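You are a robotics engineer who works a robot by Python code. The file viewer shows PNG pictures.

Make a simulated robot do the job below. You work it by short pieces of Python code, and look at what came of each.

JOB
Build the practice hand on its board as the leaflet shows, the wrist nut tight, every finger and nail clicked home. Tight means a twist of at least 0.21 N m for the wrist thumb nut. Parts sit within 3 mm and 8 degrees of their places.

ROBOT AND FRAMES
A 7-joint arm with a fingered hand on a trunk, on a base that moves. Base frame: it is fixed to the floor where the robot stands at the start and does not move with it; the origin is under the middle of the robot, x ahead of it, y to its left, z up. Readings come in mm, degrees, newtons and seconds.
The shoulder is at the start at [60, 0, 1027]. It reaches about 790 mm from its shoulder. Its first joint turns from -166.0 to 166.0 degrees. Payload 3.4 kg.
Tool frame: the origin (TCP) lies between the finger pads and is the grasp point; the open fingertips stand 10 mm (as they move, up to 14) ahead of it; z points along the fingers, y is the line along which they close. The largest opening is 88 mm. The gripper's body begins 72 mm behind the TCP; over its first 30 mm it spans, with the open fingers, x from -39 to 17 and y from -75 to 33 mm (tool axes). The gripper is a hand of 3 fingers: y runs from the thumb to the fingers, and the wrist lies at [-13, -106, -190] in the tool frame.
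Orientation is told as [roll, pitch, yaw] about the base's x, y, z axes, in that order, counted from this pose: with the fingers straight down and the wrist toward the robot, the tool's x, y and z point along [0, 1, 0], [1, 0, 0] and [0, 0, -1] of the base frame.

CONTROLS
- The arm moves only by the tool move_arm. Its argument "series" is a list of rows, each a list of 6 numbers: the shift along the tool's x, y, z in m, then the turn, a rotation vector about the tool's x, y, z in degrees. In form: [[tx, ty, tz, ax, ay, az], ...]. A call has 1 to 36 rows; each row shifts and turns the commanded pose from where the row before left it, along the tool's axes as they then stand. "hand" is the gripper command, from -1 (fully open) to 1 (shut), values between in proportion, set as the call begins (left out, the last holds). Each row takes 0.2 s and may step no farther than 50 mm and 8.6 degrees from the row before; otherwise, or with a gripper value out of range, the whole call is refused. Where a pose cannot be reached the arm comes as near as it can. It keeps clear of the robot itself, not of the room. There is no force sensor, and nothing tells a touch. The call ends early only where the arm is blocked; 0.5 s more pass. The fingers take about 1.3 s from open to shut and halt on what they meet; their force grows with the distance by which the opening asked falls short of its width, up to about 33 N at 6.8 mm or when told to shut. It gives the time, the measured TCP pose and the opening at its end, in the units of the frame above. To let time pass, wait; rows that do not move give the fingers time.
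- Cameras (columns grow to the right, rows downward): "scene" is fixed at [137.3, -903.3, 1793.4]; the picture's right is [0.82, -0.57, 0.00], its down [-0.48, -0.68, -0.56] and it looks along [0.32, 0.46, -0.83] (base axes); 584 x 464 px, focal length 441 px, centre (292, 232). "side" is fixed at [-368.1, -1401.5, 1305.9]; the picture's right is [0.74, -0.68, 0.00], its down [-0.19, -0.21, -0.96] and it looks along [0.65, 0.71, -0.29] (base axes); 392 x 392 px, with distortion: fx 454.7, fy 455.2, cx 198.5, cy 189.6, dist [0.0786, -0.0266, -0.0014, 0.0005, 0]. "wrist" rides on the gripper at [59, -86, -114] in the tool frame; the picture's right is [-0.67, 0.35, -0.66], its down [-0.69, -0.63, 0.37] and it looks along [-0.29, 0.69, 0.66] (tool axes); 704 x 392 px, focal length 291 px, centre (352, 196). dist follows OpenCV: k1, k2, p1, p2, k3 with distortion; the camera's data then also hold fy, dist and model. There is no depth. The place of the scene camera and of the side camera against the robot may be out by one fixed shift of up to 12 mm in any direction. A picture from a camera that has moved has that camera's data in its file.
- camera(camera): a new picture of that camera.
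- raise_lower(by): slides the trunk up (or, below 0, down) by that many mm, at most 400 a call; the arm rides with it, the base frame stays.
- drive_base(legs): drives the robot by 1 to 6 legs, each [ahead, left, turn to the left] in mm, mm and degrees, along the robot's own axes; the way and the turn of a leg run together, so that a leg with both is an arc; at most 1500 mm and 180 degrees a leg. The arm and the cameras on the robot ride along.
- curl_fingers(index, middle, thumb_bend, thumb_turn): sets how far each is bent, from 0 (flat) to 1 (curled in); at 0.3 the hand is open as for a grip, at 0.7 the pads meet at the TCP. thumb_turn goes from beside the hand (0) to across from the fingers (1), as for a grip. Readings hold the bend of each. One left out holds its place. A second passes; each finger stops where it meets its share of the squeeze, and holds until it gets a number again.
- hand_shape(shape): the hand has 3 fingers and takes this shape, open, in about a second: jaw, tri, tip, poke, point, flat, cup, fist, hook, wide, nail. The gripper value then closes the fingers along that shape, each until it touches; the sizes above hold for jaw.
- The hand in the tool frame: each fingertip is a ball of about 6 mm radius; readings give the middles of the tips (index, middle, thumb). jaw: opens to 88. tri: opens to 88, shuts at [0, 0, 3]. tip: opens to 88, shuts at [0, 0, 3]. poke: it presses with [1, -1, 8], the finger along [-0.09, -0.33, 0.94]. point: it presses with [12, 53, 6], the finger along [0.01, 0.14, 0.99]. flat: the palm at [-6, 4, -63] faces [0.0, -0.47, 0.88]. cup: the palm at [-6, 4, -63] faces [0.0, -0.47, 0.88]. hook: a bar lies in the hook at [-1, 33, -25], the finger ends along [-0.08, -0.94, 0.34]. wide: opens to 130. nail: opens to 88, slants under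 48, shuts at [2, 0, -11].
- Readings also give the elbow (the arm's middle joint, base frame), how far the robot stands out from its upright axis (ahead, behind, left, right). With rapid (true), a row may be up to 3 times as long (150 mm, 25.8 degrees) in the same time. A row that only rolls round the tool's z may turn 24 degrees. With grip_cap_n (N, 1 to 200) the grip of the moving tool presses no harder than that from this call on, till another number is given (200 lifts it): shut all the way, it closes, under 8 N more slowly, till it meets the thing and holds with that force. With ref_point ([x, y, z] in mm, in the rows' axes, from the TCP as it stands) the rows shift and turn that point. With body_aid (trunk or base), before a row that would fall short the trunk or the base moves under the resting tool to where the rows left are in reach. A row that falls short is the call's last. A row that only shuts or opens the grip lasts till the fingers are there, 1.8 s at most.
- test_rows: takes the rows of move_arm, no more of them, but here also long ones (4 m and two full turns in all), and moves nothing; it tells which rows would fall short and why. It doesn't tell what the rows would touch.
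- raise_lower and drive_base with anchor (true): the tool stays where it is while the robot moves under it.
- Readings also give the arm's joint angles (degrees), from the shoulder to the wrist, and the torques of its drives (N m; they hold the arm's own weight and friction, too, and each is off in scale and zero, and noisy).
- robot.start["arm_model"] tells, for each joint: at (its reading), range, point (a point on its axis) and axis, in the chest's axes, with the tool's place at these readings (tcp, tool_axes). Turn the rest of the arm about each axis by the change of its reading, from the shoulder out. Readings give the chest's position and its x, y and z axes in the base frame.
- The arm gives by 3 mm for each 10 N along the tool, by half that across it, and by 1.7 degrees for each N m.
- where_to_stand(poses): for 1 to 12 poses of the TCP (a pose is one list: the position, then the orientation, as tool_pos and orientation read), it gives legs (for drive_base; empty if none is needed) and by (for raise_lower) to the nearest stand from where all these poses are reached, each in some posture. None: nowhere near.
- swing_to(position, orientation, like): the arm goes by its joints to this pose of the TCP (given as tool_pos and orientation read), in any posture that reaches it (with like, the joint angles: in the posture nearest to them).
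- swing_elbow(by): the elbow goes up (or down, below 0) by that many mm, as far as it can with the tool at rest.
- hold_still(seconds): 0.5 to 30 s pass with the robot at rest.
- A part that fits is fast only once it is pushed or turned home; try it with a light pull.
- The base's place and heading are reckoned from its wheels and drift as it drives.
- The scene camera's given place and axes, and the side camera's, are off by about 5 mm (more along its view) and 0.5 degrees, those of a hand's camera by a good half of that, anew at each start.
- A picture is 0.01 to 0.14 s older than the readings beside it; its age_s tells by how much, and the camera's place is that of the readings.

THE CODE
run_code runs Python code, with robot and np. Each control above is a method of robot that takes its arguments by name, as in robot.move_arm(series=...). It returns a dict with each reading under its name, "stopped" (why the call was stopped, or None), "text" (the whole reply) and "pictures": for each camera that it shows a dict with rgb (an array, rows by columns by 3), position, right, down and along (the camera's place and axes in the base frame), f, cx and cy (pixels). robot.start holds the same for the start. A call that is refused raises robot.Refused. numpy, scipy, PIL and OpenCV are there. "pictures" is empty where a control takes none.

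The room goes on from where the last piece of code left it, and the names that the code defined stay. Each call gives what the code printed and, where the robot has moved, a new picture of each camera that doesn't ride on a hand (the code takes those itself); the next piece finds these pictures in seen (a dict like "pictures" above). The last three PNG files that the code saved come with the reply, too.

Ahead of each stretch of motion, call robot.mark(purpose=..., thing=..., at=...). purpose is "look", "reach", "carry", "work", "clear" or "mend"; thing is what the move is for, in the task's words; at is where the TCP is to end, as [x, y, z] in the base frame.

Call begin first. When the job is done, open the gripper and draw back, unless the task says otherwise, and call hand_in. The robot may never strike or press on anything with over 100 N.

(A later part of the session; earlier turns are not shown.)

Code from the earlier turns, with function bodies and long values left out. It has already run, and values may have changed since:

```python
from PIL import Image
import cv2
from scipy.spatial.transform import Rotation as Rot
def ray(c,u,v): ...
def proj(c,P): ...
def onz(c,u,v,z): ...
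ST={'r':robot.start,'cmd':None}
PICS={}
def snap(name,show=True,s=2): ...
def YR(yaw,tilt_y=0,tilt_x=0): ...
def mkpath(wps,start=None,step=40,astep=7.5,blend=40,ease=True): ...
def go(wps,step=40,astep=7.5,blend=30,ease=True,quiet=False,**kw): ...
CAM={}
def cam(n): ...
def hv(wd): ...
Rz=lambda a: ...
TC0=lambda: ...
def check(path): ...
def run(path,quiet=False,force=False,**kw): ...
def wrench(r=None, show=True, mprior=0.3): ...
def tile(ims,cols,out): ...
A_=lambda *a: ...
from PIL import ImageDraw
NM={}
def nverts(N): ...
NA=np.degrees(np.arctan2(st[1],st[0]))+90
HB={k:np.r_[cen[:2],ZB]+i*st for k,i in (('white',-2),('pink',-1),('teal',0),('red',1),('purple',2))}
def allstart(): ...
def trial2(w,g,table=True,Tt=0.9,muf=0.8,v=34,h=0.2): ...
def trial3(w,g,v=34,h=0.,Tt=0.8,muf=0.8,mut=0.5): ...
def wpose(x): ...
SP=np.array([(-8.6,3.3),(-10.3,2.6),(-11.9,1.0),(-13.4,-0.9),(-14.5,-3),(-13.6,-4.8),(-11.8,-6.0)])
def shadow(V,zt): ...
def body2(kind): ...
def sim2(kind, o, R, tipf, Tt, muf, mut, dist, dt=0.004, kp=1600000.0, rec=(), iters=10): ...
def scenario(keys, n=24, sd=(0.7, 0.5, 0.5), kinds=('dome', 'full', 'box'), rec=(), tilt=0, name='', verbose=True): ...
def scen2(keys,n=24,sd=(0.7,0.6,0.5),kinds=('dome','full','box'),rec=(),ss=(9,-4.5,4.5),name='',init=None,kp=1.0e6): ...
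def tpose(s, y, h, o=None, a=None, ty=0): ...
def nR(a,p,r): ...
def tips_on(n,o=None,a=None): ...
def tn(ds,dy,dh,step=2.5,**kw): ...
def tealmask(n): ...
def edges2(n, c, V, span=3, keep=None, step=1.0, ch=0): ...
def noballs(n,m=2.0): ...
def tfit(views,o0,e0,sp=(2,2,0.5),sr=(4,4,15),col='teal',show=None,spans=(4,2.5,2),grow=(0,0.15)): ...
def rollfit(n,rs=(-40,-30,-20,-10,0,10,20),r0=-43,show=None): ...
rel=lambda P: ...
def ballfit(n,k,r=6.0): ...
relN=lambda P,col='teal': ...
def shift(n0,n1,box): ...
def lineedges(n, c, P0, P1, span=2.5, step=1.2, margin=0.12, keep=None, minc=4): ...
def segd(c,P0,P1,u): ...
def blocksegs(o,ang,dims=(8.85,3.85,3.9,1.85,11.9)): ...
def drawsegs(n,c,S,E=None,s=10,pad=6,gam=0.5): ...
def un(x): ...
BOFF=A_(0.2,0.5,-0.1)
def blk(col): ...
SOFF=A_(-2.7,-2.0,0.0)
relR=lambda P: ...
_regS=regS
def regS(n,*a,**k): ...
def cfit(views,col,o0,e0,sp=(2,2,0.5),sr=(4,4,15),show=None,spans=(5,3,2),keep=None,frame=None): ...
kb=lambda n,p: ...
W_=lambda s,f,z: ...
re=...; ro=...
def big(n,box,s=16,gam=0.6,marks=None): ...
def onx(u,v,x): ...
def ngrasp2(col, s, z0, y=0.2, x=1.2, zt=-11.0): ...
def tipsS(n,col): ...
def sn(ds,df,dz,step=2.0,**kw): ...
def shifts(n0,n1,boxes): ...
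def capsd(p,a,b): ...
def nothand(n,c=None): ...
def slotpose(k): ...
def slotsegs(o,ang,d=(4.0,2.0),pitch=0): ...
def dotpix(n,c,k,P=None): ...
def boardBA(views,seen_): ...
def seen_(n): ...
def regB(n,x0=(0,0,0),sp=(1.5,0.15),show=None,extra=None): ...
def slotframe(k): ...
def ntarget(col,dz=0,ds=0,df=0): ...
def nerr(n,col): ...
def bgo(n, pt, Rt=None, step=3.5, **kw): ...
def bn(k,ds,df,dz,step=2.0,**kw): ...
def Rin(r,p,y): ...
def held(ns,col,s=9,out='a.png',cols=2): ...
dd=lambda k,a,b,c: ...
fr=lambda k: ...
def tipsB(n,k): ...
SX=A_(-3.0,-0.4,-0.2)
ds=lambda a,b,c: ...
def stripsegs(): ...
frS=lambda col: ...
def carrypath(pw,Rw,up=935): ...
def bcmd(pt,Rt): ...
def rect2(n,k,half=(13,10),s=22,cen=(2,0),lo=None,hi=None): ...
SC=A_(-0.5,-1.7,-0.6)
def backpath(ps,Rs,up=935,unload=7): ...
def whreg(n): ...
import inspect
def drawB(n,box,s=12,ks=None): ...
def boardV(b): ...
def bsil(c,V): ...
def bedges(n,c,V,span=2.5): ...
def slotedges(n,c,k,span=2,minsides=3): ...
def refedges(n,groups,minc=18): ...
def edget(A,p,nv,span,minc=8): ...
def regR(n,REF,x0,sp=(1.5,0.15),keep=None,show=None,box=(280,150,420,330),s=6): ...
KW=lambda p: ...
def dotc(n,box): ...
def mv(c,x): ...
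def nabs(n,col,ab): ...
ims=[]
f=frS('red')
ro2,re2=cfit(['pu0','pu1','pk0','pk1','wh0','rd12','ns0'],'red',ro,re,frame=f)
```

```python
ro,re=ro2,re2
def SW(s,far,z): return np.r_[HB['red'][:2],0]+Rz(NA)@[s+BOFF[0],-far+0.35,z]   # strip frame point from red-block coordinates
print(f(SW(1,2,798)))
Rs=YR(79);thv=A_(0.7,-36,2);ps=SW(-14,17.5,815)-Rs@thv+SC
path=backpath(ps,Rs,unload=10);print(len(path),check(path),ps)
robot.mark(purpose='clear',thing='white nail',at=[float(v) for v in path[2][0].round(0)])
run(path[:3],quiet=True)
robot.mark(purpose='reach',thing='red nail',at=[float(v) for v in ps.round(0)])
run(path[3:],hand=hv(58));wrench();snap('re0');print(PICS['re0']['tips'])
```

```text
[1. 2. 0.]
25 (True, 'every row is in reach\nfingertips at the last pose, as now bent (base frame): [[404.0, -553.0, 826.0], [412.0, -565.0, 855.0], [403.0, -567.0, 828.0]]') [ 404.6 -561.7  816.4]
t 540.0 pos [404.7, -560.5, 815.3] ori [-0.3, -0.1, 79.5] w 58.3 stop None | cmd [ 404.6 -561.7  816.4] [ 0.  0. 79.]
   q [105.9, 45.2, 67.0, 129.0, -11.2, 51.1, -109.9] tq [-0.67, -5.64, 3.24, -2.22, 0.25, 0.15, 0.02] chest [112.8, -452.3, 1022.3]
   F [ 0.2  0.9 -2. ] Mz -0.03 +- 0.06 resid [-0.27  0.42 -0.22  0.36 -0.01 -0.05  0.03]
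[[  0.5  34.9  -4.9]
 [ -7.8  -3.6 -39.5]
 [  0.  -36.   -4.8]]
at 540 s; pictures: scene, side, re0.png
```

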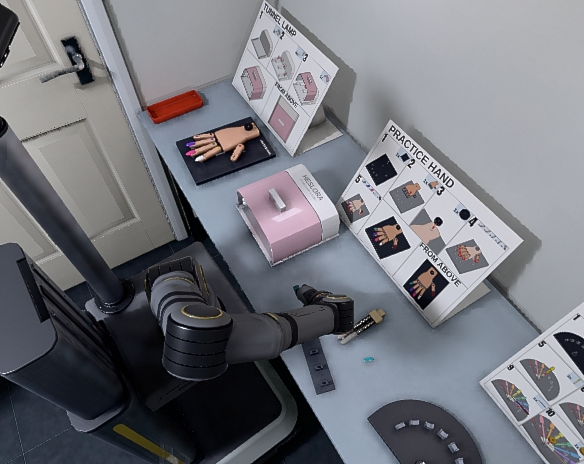

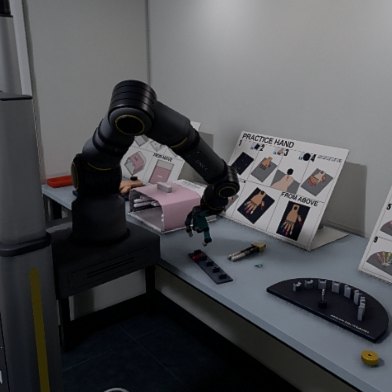

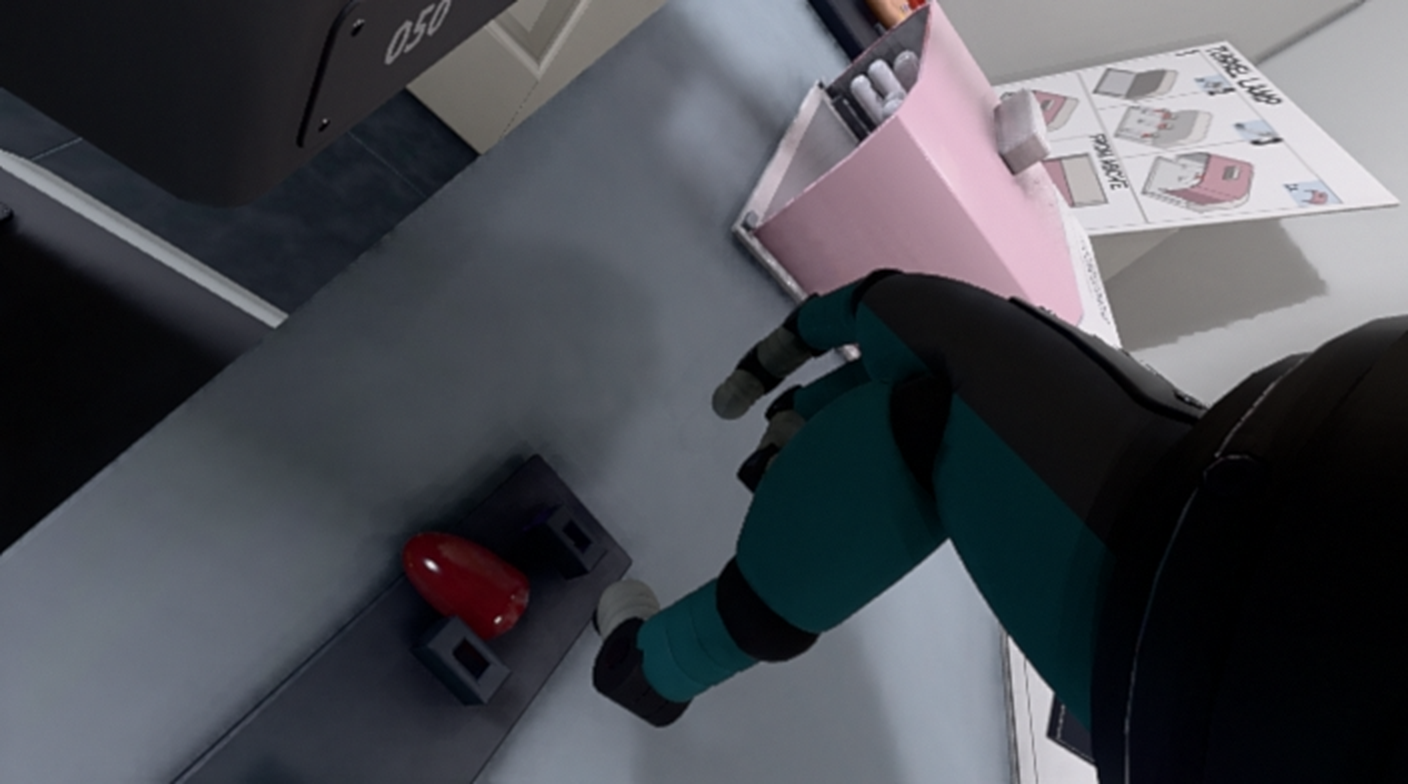

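```python
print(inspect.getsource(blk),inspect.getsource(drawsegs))
def drawS(n,box,s=6,V=None,gam=0.55,tips=True):
    c=cam(n);x0,y0,x1,y1=box;im=Image.fromarray((255*(PICS[n]['rgb'][y0:y1,x0:x1]/255.)**gam).astype(np.uint8)).resize(((x1-x0)*s,(y1-y0)*s),Image.BICUBIC);d=ImageDraw.Draw(im);g=lambda u:tuple((u-[x0,y0])*s)
    for k in HB:
        for a,b in blk(k): d.line([g(proj(c,a)),g(proj(c,b))],fill=(0,255,0))
    P=[SW(21.2,-126.5,786),SW(21.2,51.2,786),SW(-20.5,51.2,786),SW(-20.5,-20,786)];P[0]=SW(21.2,-30,786);d.line([g(proj(c,p)) for p in P],fill=(0,255,255))
    if V is not None:
        U=proj(c,V.reshape(-1,3)).astype(np.float32);h=cv2.convexHull(U)[:,0];d.line([g(u) for u in list(h)+[h[0]]],fill=(255,255,0))
    return im
regS('re0',blocks=['red','purple'],cols=[],x0=A_(-0.5,2,-0.5),sp=(2,0.3))
ro3,re3=cfit(['re0'],'red',ro,re,frame=f)
ro3,re3=cfit(['re0','pu0','pu1','pk1','wh0','rd12'],'red',ro,re,frame=f)
drawS('re0',(180,215,350,370),7,nverts(NM['red'][0])@nR(*re3).T+ro3).save('wa.png');tipsS('re0','red')
```

```text
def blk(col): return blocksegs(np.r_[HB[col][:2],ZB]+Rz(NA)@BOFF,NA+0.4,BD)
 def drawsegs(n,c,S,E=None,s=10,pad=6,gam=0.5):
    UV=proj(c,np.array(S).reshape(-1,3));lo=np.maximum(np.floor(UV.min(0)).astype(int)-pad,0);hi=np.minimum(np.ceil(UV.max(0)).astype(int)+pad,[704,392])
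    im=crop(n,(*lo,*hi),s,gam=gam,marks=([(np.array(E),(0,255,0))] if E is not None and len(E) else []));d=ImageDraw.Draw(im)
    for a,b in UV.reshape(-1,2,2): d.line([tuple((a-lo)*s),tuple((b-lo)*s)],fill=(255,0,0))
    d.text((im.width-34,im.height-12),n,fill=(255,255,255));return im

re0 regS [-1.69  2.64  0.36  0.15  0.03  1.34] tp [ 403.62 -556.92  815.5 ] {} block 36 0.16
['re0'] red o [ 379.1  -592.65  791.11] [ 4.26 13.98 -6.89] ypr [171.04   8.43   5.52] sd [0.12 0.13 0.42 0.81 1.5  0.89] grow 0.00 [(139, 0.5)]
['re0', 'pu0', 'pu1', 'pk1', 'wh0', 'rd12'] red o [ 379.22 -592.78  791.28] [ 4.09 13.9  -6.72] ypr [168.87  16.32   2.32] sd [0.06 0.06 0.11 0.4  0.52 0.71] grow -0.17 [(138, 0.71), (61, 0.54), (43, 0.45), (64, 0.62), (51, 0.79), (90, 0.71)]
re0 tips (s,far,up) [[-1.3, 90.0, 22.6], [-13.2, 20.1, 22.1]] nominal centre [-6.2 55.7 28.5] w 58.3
at 540 s; pictures: wa.png
```

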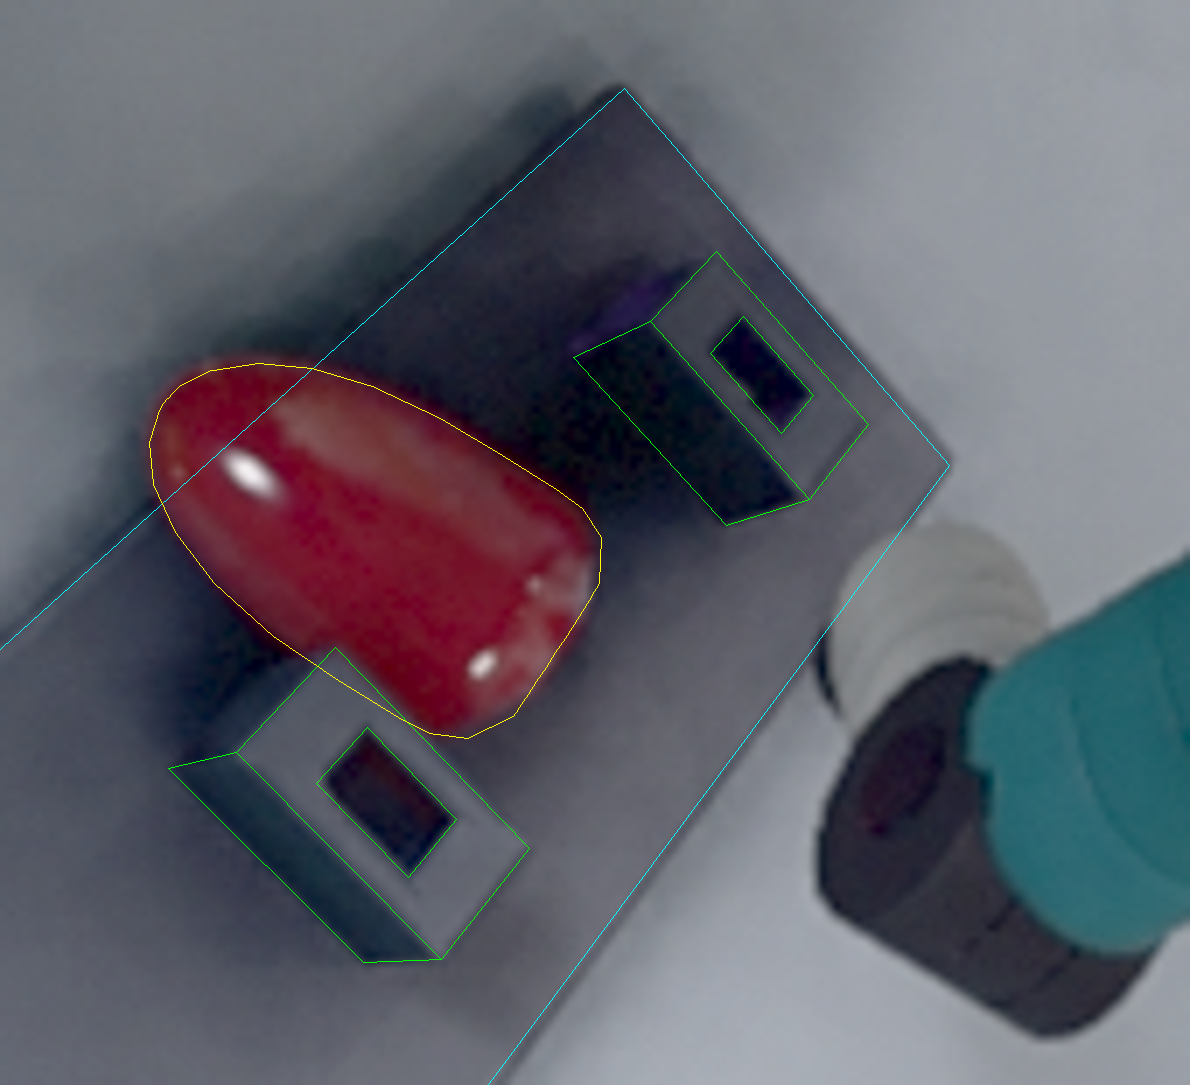

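```python
thv=A_(0.6,-47.7,0.5);p1=SW(-14,16.0,806)-Rs@thv+SC;p2=SW(-14,15.7,797)-Rs@thv+SC
robot.mark(purpose='reach',thing='red nail',at=[float(v) for v in p2.round(0)])
go([(p1,Rs),(p2,Rs)],step=4,blend=2,hand=hv(80));wrench();snap('re1',show=False);print(PICS['re1']['tips'])
regS('re1',blocks=['red','purple'],cols=[],x0=A_(-1.5,2,0),sp=(2,0.5));tipsS('re1','red')
o_,e_=cfit(['re1'],'red',ro3,re3,frame=f,sr=(4,2,4))
drawS('re1',(200,215,350,370),7,nverts(NM['red'][0])@nR(*e_).T+o_).save('wa.png')
```

```text
t 541.6 pos [406.7, -551.0, 796.2] ori [-0.3, -0.1, 79.5] w 79.7 stop None | cmd [ 406.1 -551.9  796.9] [ 0.  0. 79.]
   q [102.4, 47.2, 63.6, 129.8, -13.0, 47.1, -109.2] tq [-0.6, -6.0, 3.29, -1.9, 0.21, 0.16, -0.02] chest [112.8, -452.3, 1022.3]
   F [ 0.2  0.8 -1.8] Mz 0.01 +- 0.06 resid [-0.2   0.29 -0.18  0.39 -0.03 -0.04 -0.01]
[[ -0.2  42.3   3.4]
 [ -7.8  -3.6 -39.5]
 [ -0.5 -45.4   1. ]]
re1 regS [-1.17  2.87 -0.05  0.55 -0.11  1.3 ] tp [ 405.25 -547.55  796.7 ] {} block 32 0.22
re1 tips (s,far,up) [[0.6, 106.9, -4.2], [-13.8, 20.4, -2.8]] nominal centre [-4.7 65.   9.7] w 79.7
['re1'] red o [ 379.11 -592.69  791.18] [ 4.24 13.95 -6.82] ypr [169.65  11.     5.88] sd [0.12 0.1  0.36 0.69 1.29 0.74] grow 0.00 [(173, 0.63)]
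at 542 s; pictures: scene, side, wa.png
```

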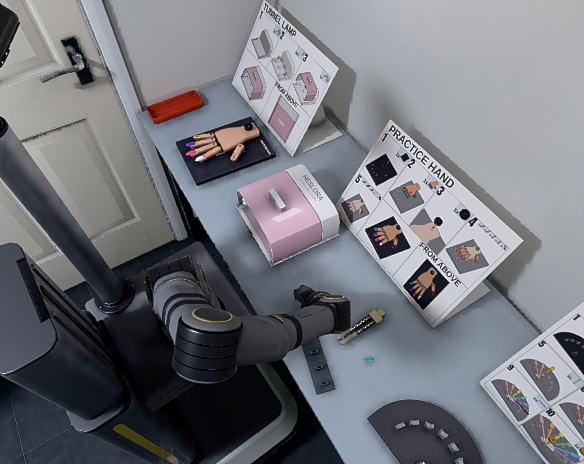

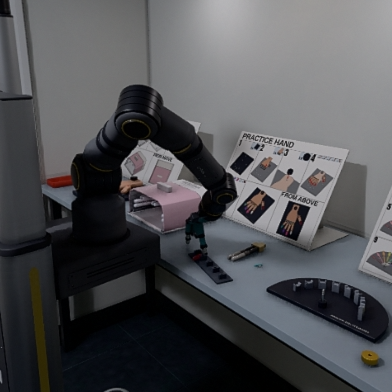

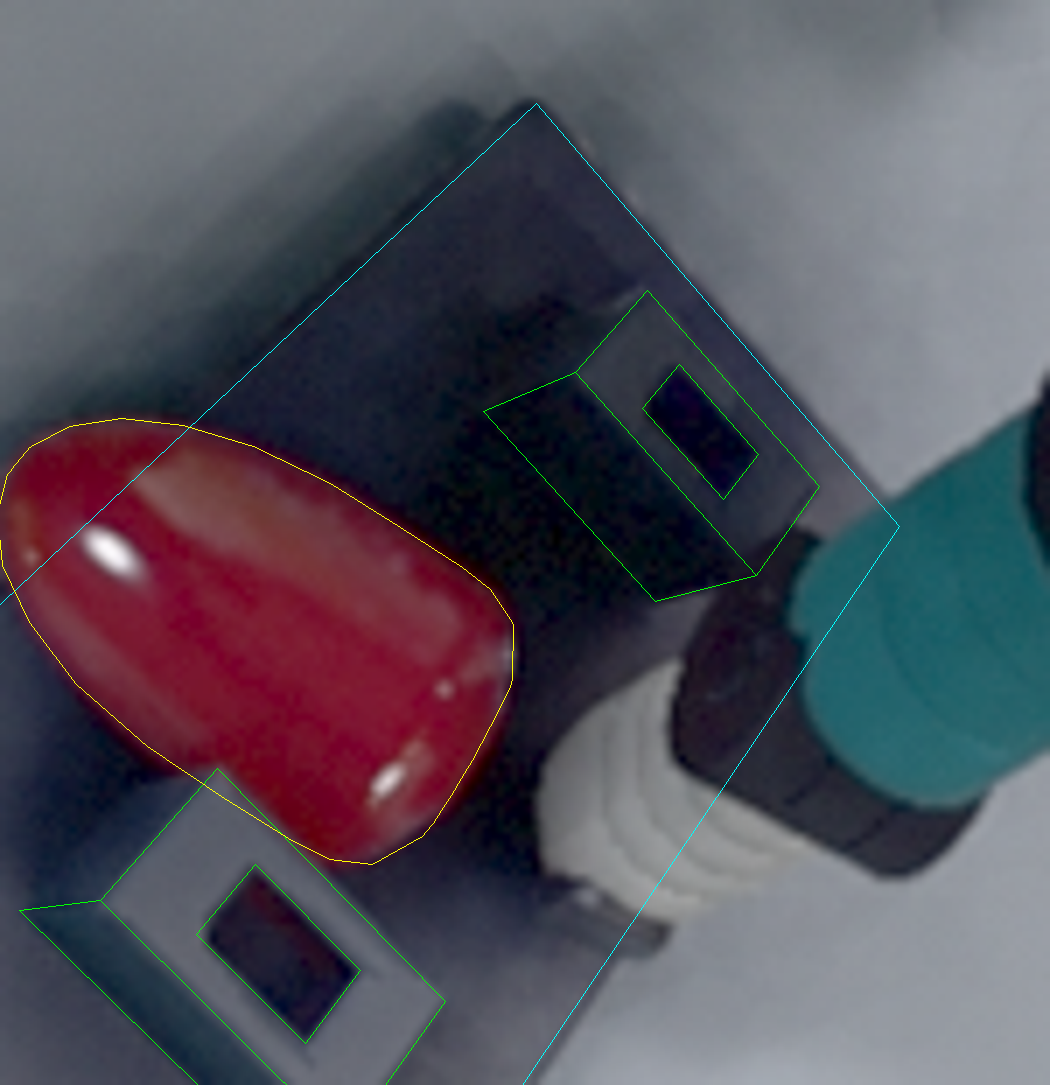

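```python
c0=dict(TC0());T=PICS['re1']['tips'];U=proj(c0,T);print(U,np.linalg.norm(T-c0['position'],axis=1))
def ringim(n,box,s,rs=(5,6,7),idx=(0,2),gam=0.6):
    T=PICS[n]['tips'];x0,y0,x1,y1=box;im=Image.fromarray((255*(PICS[n]['rgb'][y0:y1,x0:x1]/255.)**gam).astype(np.uint8)).resize(((x1-x0)*s,(y1-y0)*s),Image.BICUBIC);d=ImageDraw.Draw(im)
    for i in idx:
        v=T[i]-c0['position'];v/=np.linalg.norm(v);a=np.cross(v,[0,0,1]);a/=np.linalg.norm(a);b=np.cross(v,a)
        for r in rs:
            P=T[i]+r*(np.cos(np.linspace(0,6.3,40))[:,None]*a+np.sin(np.linspace(0,6.3,40))[:,None]*b);d.line([tuple((u-[x0,y0])*s) for u in proj(c0,P)],fill=(0,255,0))
    return im
tile([ringim('re1',(265,295,335,365),10),ringim('re0',(285,275,355,345),10),ringim('ns1',(310,245,380,315),10),ringim('ns1',(335,175,405,245),10)],2,'wa.png')
```

```text
[[359.4 198.8]
 [402.4 241.9]
 [295.  329.9]] [184.7 130.  136.6]
at 542 s; pictures: wa.png
```

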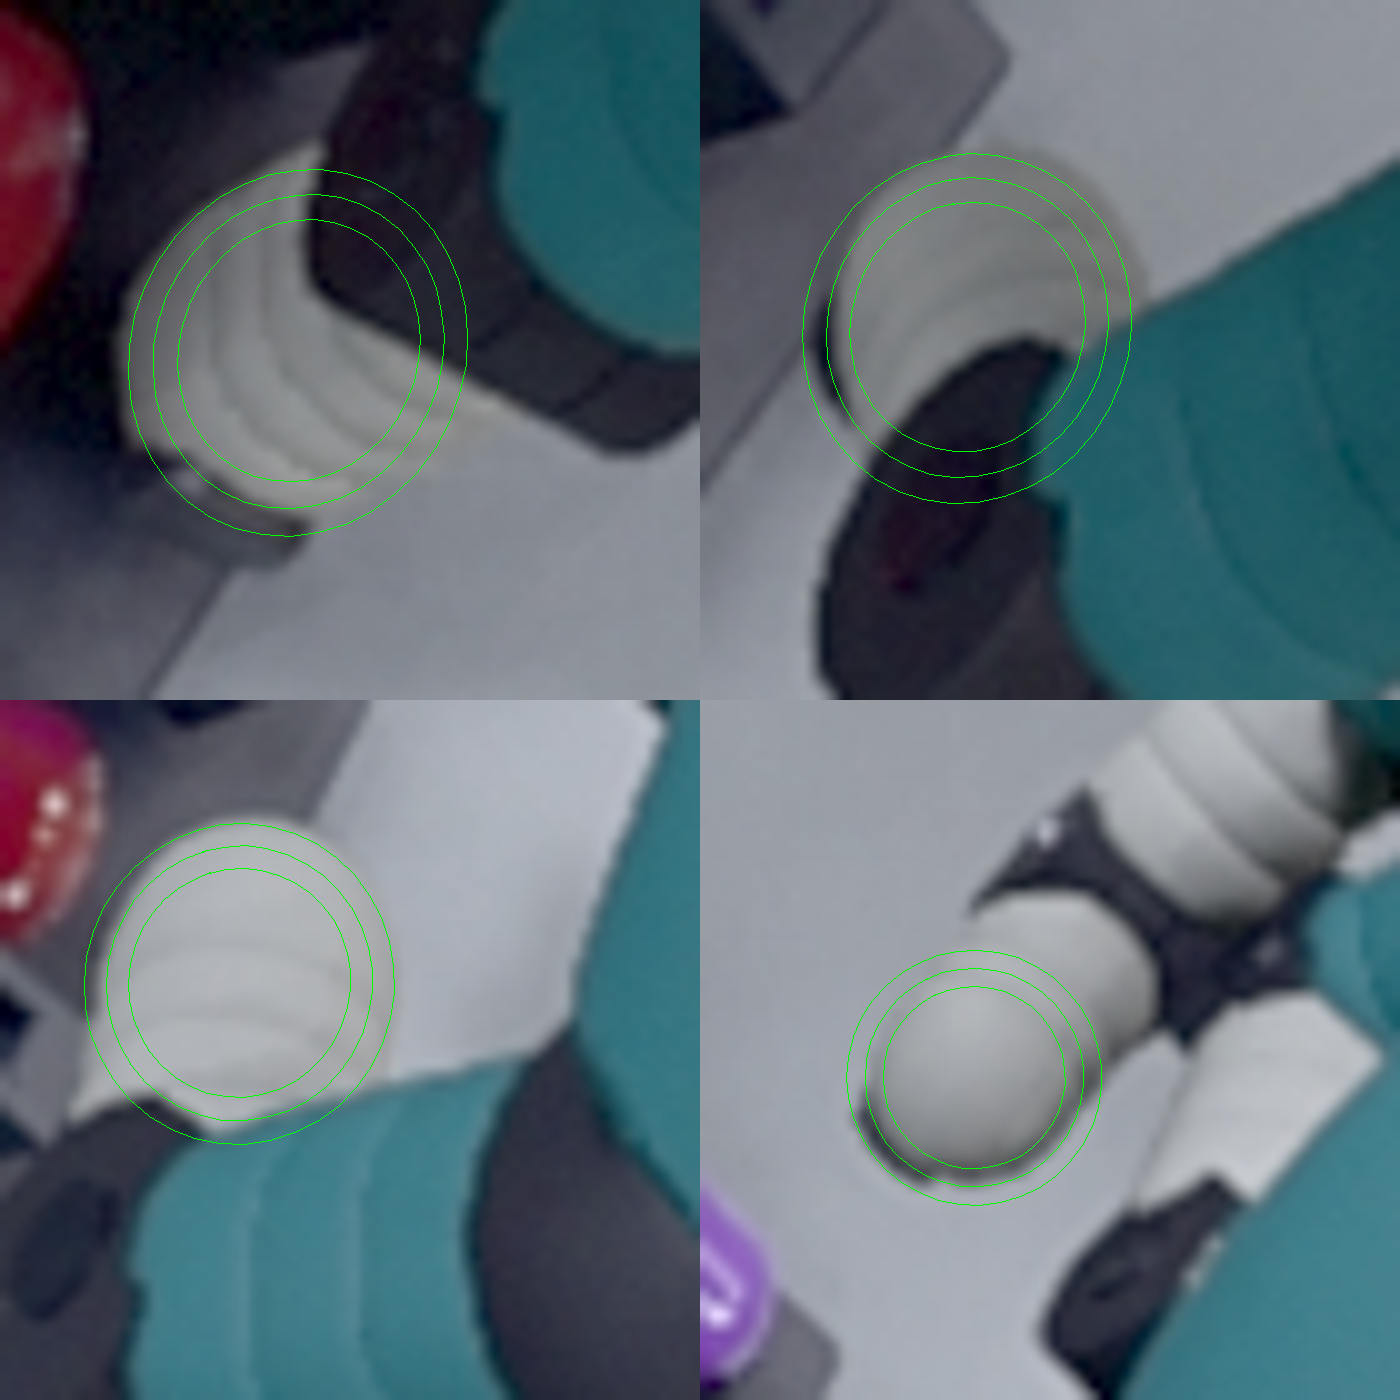

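```python
p,R=ST['cmd'];sd_=lambda a,b,c:Rz(NA)@[a,-b,c]
robot.mark(purpose='mend',thing='slide the red nail clear of the blocks',at=[float(v) for v in (p+sd_(13,-6.5,0)).round(0)])
go([(p+sd_(1.0,-4.2,0),R),(p+sd_(3.5,-4.7,0),R),(p+sd_(8.5,-5.7,0),R)],step=2.5,blend=1.2);wrench();snap('re2',show=False)
regS('re2',blocks=['red','purple'],cols=[],x0=A_(-1.2,2.8,0),sp=(2,0.5));tipsS('re2','red')
o_,e_=cfit(['re2'],'red',o_+sd_(4.5,-0.8,0),e_+[0,4,0],frame=f,sr=(4,5,4))
drawS('re2',(200,215,350,370),7,nverts(NM['red'][0])@nR(*e_).T+o_).save('wa.png')
```

```text
t 543.1 pos [397.7, -553.9, 797.7] ori [-0.4, 0.0, 79.5] w 79.8 stop None | cmd [ 396.2 -554.6  796.9] [ 0.  0. 79.]
   q [105.0, 46.4, 64.2, 131.1, -13.0, 47.6, -110.4] tq [-0.1, -6.45, 3.42, -2.06, 0.31, 0.32, -0.04] chest [112.8, -452.3, 1022.3]
   F [-0.5 -0.   1.1] Mz 0.02 +- 0.06 resid [ 0.3  -0.33  0.03  0.23  0.07  0.12 -0.03]
re2 regS [-1.62  3.58 -0.34  0.26 -0.11  1.13] tp [ 396.09 -549.8   797.6 ] {} block 25 0.19
re2 tips (s,far,up) [[9.0, 102.7, -4.3], [-5.7, 15.3, -1.7]] nominal centre [ 3.2 60.  10.6] w 79.8
['re2'] red o [ 375.44 -591.4   790.48] [ 8.12 14.   -7.52] ypr [171.01  10.38   3.11] sd [0.22 0.18 0.62 0.92 2.03 1.13] grow -0.26 [(147, 0.59)]
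at 543 s; pictures: scene, side, wa.png
```

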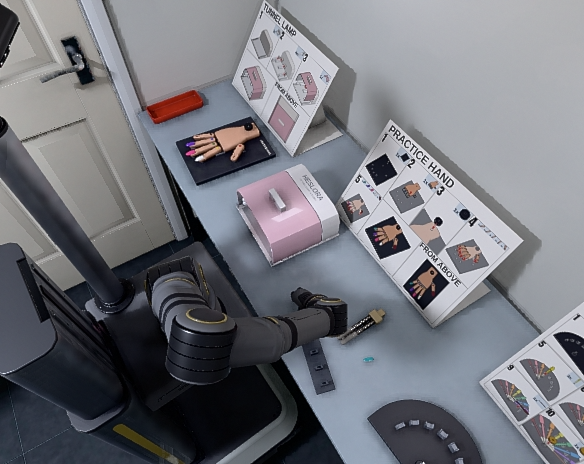

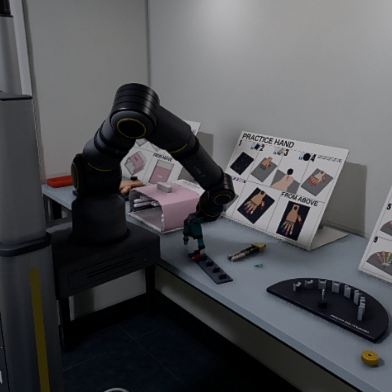

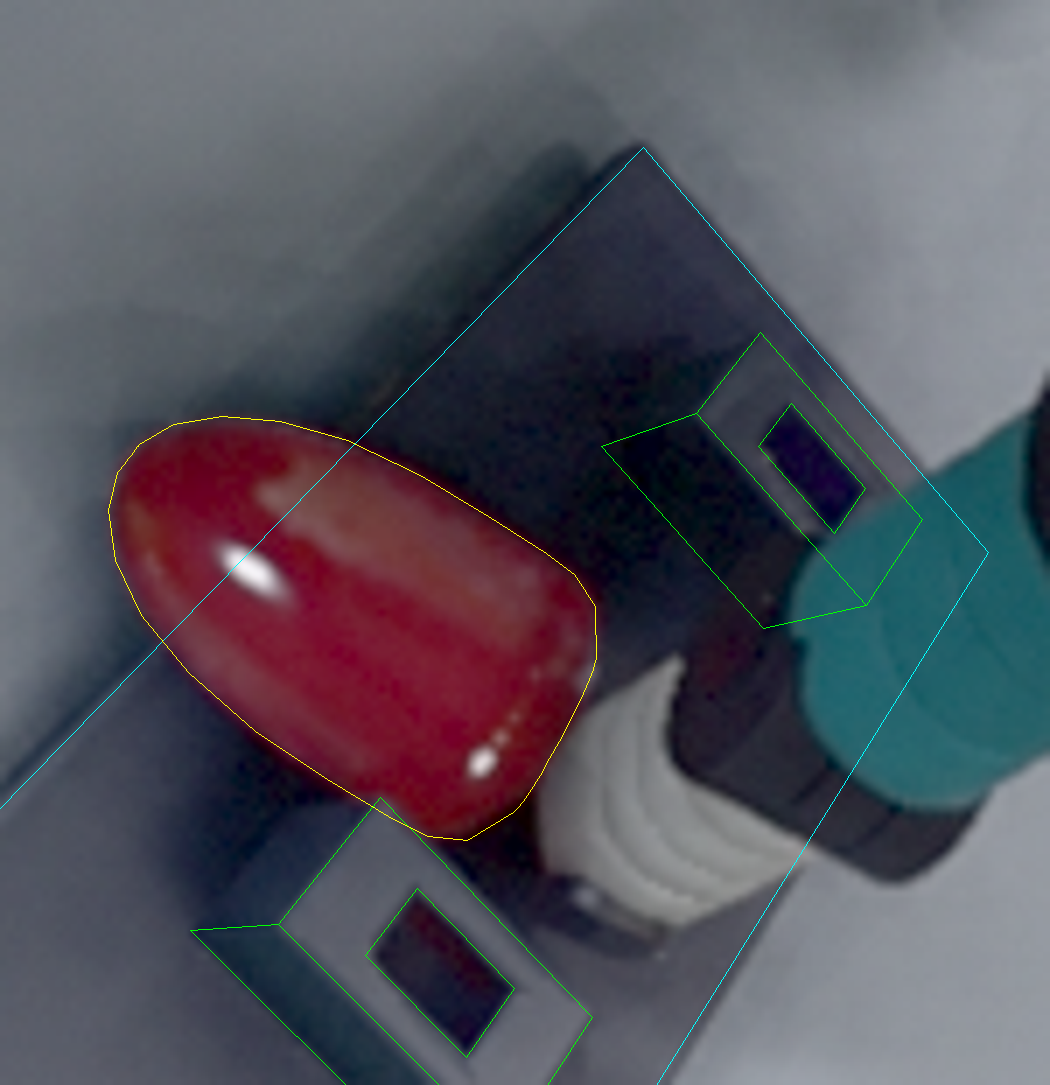

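```python
p,R=ST['cmd'];go([(p+sd_(5.2,-2.0,-0.3),R)],step=2.0,blend=1.0);wrench();snap('re3',show=False)
regS('re3',blocks=['red','purple'],cols=[],x0=A_(-1.2,2.8,0),sp=(2,0.5));tipsS('re3','red')
o_,e_=cfit(['re3'],'red',o_+sd_(5,-1,0),e_+[0,6,0],frame=f,sr=(4,6,4))
drawS('re3',(200,215,350,370),7,nverts(NM['red'][0])@nR(*e_).T+o_).save('wa.png')
```

```text
t 544.2 pos [393.2, -554.4, 796.0] ori [-0.3, -0.1, 79.5] w 79.8 stop None | cmd [ 390.7 -554.8  796.6] [ 0.  0. 79.]
   q [105.8, 46.3, 64.1, 131.7, -13.2, 47.5, -110.9] tq [0.16, -6.45, 3.31, -1.86, 0.25, 0.21, -0.06] chest [112.8, -452.3, 1022.3]
   F [-0.4 -0.1  0.1] Mz 0.01 +- 0.06 resid [ 0.56 -0.37 -0.05  0.39  0.01  0.   -0.05]
re3 regS [-1.72  2.78  0.24  0.34 -0.12  1.  ] tp [ 391.57 -550.52  796.27] {} block 15 0.21
re3 tips (s,far,up) [[13.3, 100.9, -5.3], [-1.6, 13.1, -3.1]] nominal centre [ 7.3 57.8  9.3] w 79.8
['re3'] red o [ 370.82 -590.81  790.67] [12.68 13.07 -7.33] ypr [161.99  28.14   0.09] sd [0.21 0.15 0.48 0.93 1.   0.92] grow 0.05 [(139, 0.32)]
at 544 s; pictures: scene, side, wa.png
```

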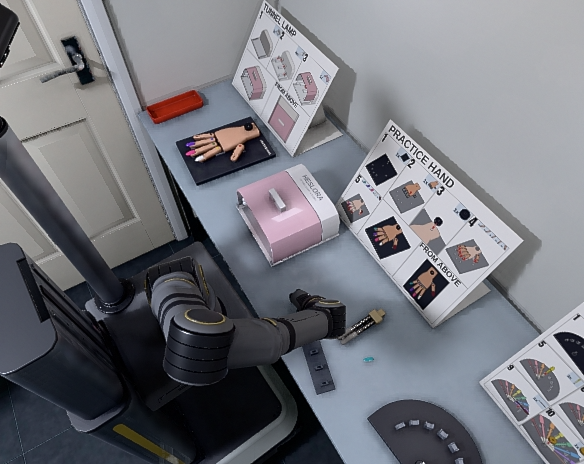

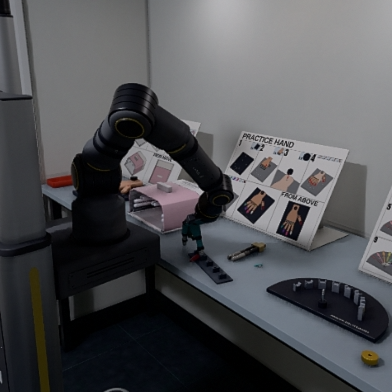

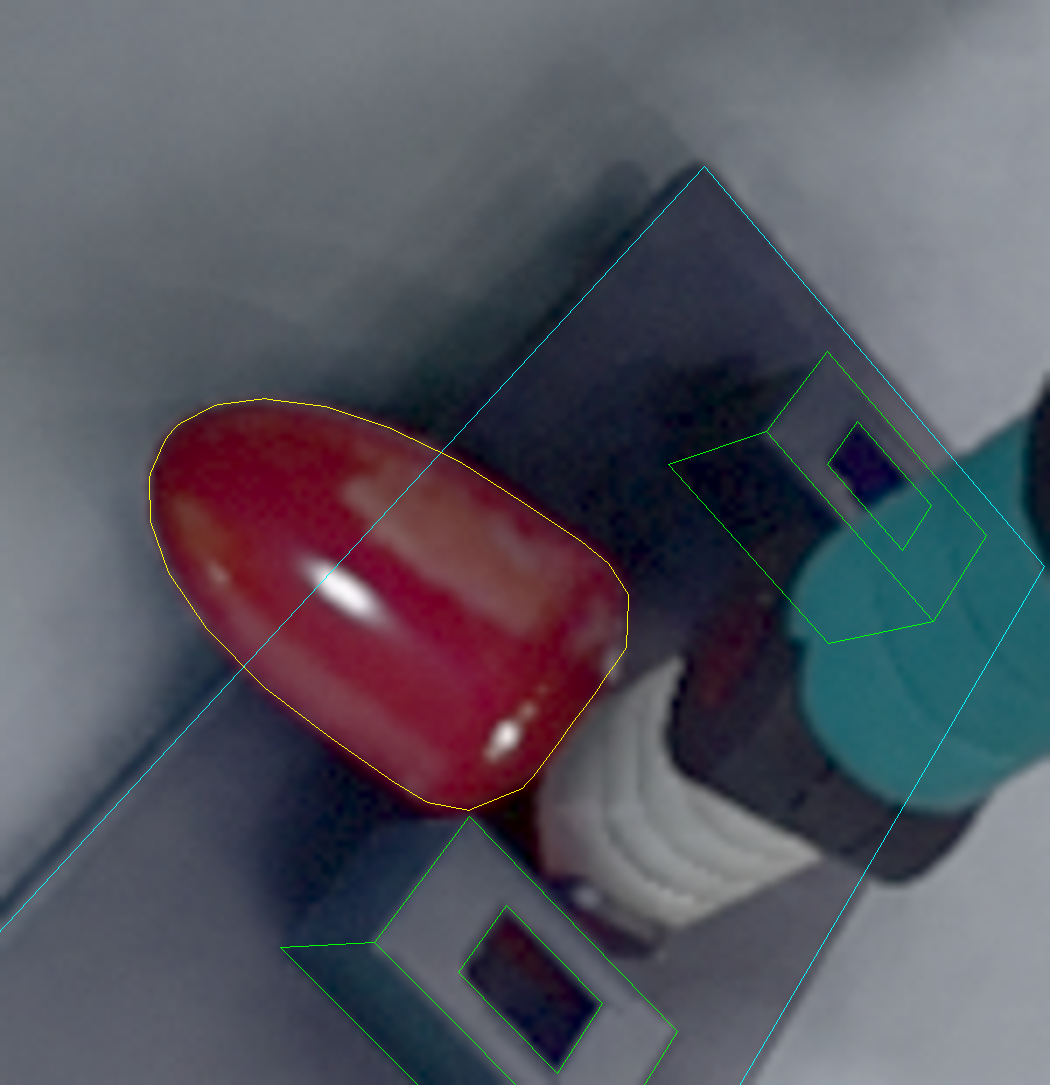

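```python
A=np.mean([PICS[n]['rgb'][315:365,265:320].astype(float) for n in ('re1','re2','re3')],0)
im=Image.fromarray((255*np.clip(A/140,0,1)**0.7).astype(np.uint8)).resize((55*18,50*18),Image.BICUBIC);d=ImageDraw.Draw(im)
for x in range(270,320,10): d.text(((x-265)*18,0),str(x),fill=(255,255,0));d.line([((x-265)*18,10),((x-265)*18,25)],fill=(255,255,0))
for y in range(320,365,10): d.text((0,(y-315)*18),str(y),fill=(255,255,0));d.line([(20,(y-315)*18),(35,(y-315)*18)],fill=(255,255,0))
im.save('wa.png');print([PICS[n]['tips'][2].tolist() for n in ('re1','re2','re3')])
```

```text
[[-0.5, -45.4, 1.0], [-0.5, -45.4, 1.0], [-0.5, -45.4, 1.0]]
at 544 s; pictures: wa.png
```

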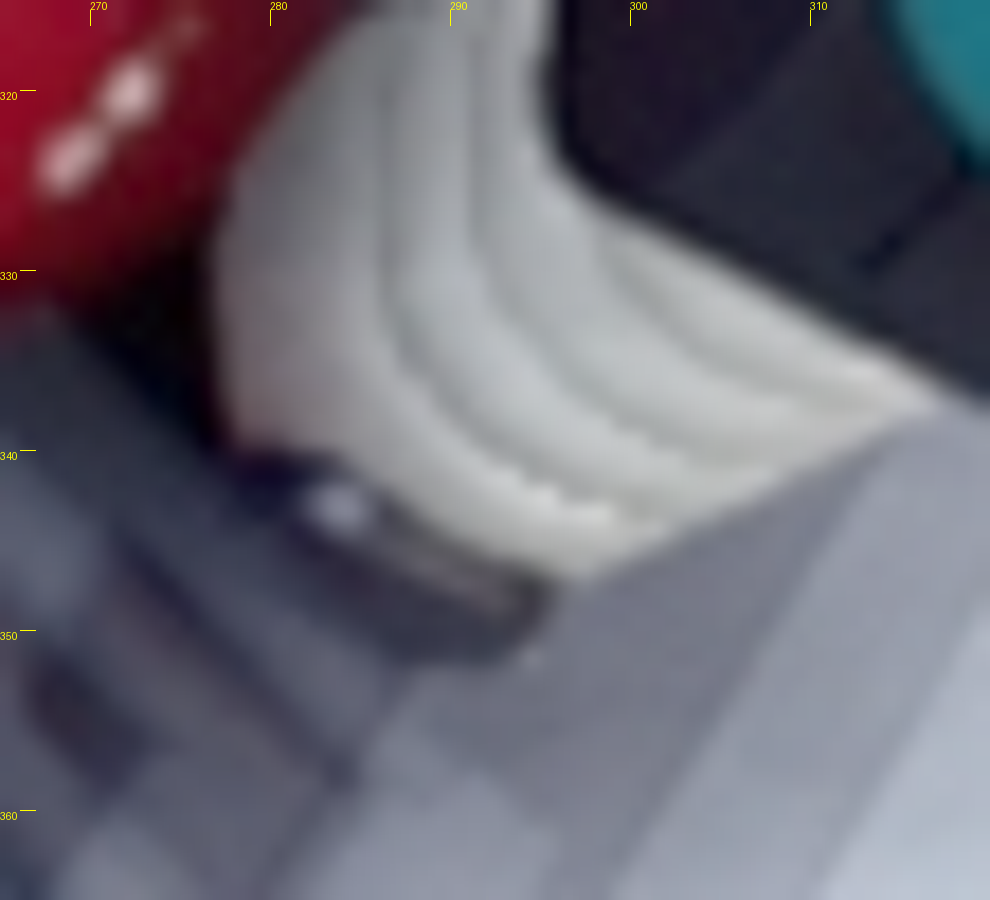

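```python
for h in (2,3,4,5,6):
    out=[]
    for u in ((283,344.5),(294,351),(277.5,343.5),(288.5,352.3)):
        o,dv=ray(c0,*u);P=o+dv*((-45.4-h)-o[1])/dv[1];out.append((P-T[2])[[0,2]].round(1).tolist())
    print(h,out)
ro,re=o_.copy(),A_(162.3,26.5,0)
def rgrasp(o,e,g,z0,y=-1.5,x=1.2,zt=-11.0,pitch=None):
    Rn=nR(e[0],e[1] if pitch is None else pitch,0);Rt=Rn@np.diag([1,-1,-1.]);return o+nR(e[0],e[1],0)@[g,0,z0]-Rt@[x,y,zt],Rt
pg,Rg=rgrasp(ro,re,3.4,3.7);print(pg,Rot.from_matrix(Rg@YR(0).T).as_euler('xyz',degrees=True),f(pg+Rg@[1.2,-1.5,-11]))
p,R=ST['cmd'];ph=pg+SC-Rg[:,2]*14
wps=[(p+sd_(-2.5,0.5,2),R),(p+sd_(-3,0,16),R),(ph+[0,0,10],Rg),(ph,Rg)];path=mkpath(wps,step=10,astep=5,blend=5);print(len(path),check(path))
```

```text
2 [[-6.7, 18.0], [-12.4, 16.2], [-5.6, 21.6], [-13.3, 22.6]]
3 [[-5.1, 14.6], [-10.6, 12.8], [-4.0, 18.1], [-11.5, 19.0]]
4 [[-3.4, 11.1], [-8.9, 9.4], [-2.4, 14.5], [-9.8, 15.5]]
5 [[-1.8, 7.7], [-7.1, 6.0], [-0.8, 11.0], [-8.0, 11.9]]
6 [[-0.2, 4.2], [-5.3, 2.6], [0.8, 7.5], [-6.2, 8.4]]
[ 372.5 -589.8  783.2] [-26.5   0.   72.3] [17.4 13.  -5.5]
10 (True, 'every row is in reach\nfingertips at the last pose, as now bent (base frame): [[383.0, -547.0, 791.0], [357.0, -588.0, 833.0], [355.0, -633.0, 793.0]]')
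at 544 s; pictures: scene, side
```

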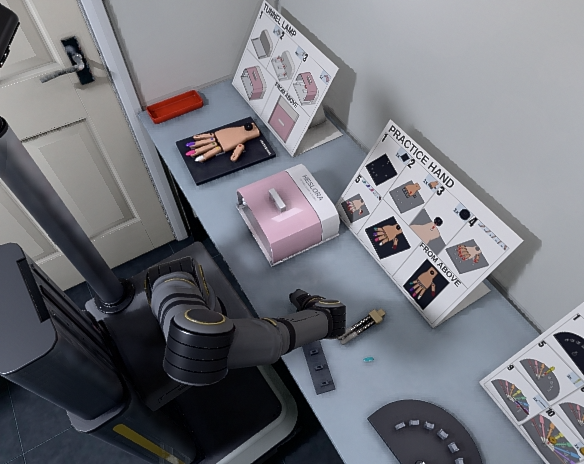

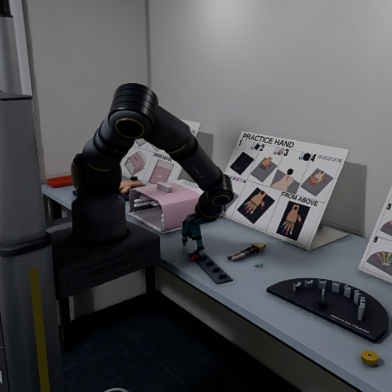

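```python
p,R=ST['cmd'];go([(p+sd_(3.0,-0.1,0),R)],step=1.6,blend=0.8);wrench();snap('re4',show=False)
regS('re4',blocks=['red','purple'],cols=[],x0=A_(-1.2,2.8,0),sp=(2,0.5));tipsS('re4','red')
o_,e_=cfit(['re4'],'red',ro+sd_(3,0,0),re,frame=f,sr=(4,3,4))
drawS('re4',(200,215,350,370),7,nverts(NM['red'][0])@nR(*e_).T+o_).save('wa.png')
```

```text
t 545.2 pos [390.0, -552.5, 796.5] ori [-0.4, 0.0, 79.5] w 79.8 stop None | cmd [ 387.8 -553.9  796.6] [ 0.  0. 79.]
   q [106.7, 45.9, 64.5, 132.5, -13.1, 47.4, -111.2] tq [0.16, -6.22, 3.26, -1.81, 0.25, 0.22, -0.05] chest [112.8, -452.3, 1022.3]
   F [-0.5  0.1 -0.1] Mz -0.00 +- 0.06 resid [ 0.56 -0.23 -0.06  0.43  0.01  0.01 -0.04]
re4 regS [-1.37  2.83 -0.66  0.06 -0.14  0.89] tp [ 388.29 -549.16  796.55] {} block 11 0.18
re4 tips (s,far,up) [[16.7, 101.1, -5.2], [2.1, 13.3, -2.6]] nominal centre [10.8 58.1  9.5] w 79.8
['re4'] red o [ 367.43 -589.55  790.73] [16.31 13.17 -7.27] ypr [161.31  28.89  -0.26] sd [0.19 0.14 0.47 0.91 0.88 0.97] grow -0.03 [(131, 0.32)]
at 545 s; pictures: scene, side, wa.png
```

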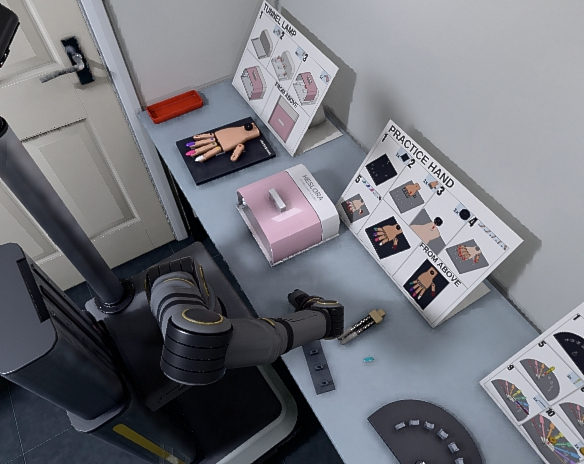

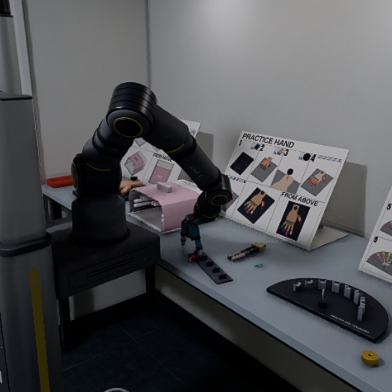

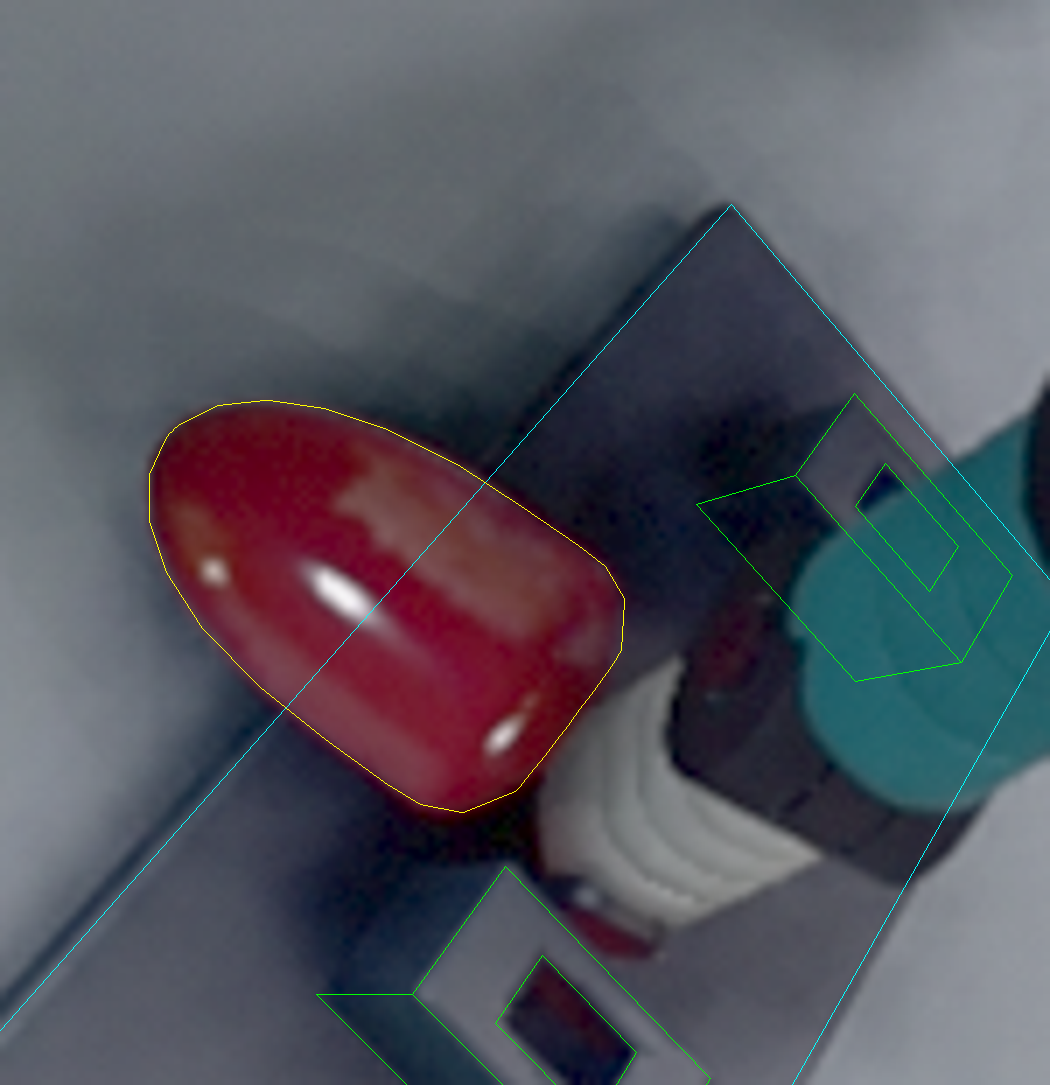

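```python
ro,re=o_.copy(),A_(161.8,27.5,0)
pg,Rg=rgrasp(ro,re,0.5,3.6,y=-1.0);print(f(pg+Rg@[1.2,-1.0,-11]))
SC2=A_(0.3,-3.2,0);p,R=ST['cmd'];ph=pg+SC2+[0,0,12]-Rg[:,2]*2
robot.mark(purpose='reach',thing='red nail',at=[float(v) for v in (pg+SC2).round(0)])
path=mkpath([(p+sd_(-3,0.5,1),R),(p+sd_(-3.5,0,17),R),(ph+[0,0,9],Rg),(ph,Rg)],step=9,astep=5,blend=4);print(len(path),check(path),[round(float(q[0][2]),1) for q in path])
k=next(i for i,q in enumerate(path) if q[0][2]>p[2]+13)+1
run(path[:k],quiet=True);run(path[k:],hand=hv(25.5));wrench();snap('re5');print(PICS['re5']['tips'])
```

```text
[18.4 13.2 -4.3]
10 (True, 'every row is in reach\nfingertips at the last pose, as now bent (base frame): [[388.0, -551.0, 794.0], [361.0, -591.0, 836.0], [360.0, -636.0, 796.0]]') [799.4, 807.9, 813.1, 812.1, 811.1, 810.0, 808.9, 807.8, 803.0, 798.3]
t 548.3 pos [372.6, -592.6, 798.6] ori [-27.7, -0.1, 72.1] w 24.8 stop None | cmd [ 371.  -592.8  798.3] [-27.5   0.   71.8]
   q [141.2, 55.1, 70.9, 145.0, -17.7, 33.9, -136.6] tq [-0.56, -5.72, 3.67, -1.18, 0.3, 0.14, 0.01] chest [112.5, -452.3, 1022.4]
   F [-0.4  0.3  1.1] Mz -0.05 +- 0.08 resid [-0.16 -0.59  0.13  0.09  0.12  0.08  0.06]
[[  1.4  17.1 -11.5]
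 [ -6.7  -3.7 -40.1]
 [  1.5 -18.9 -12.1]]
at 548 s; pictures: scene, side, re5.png
```

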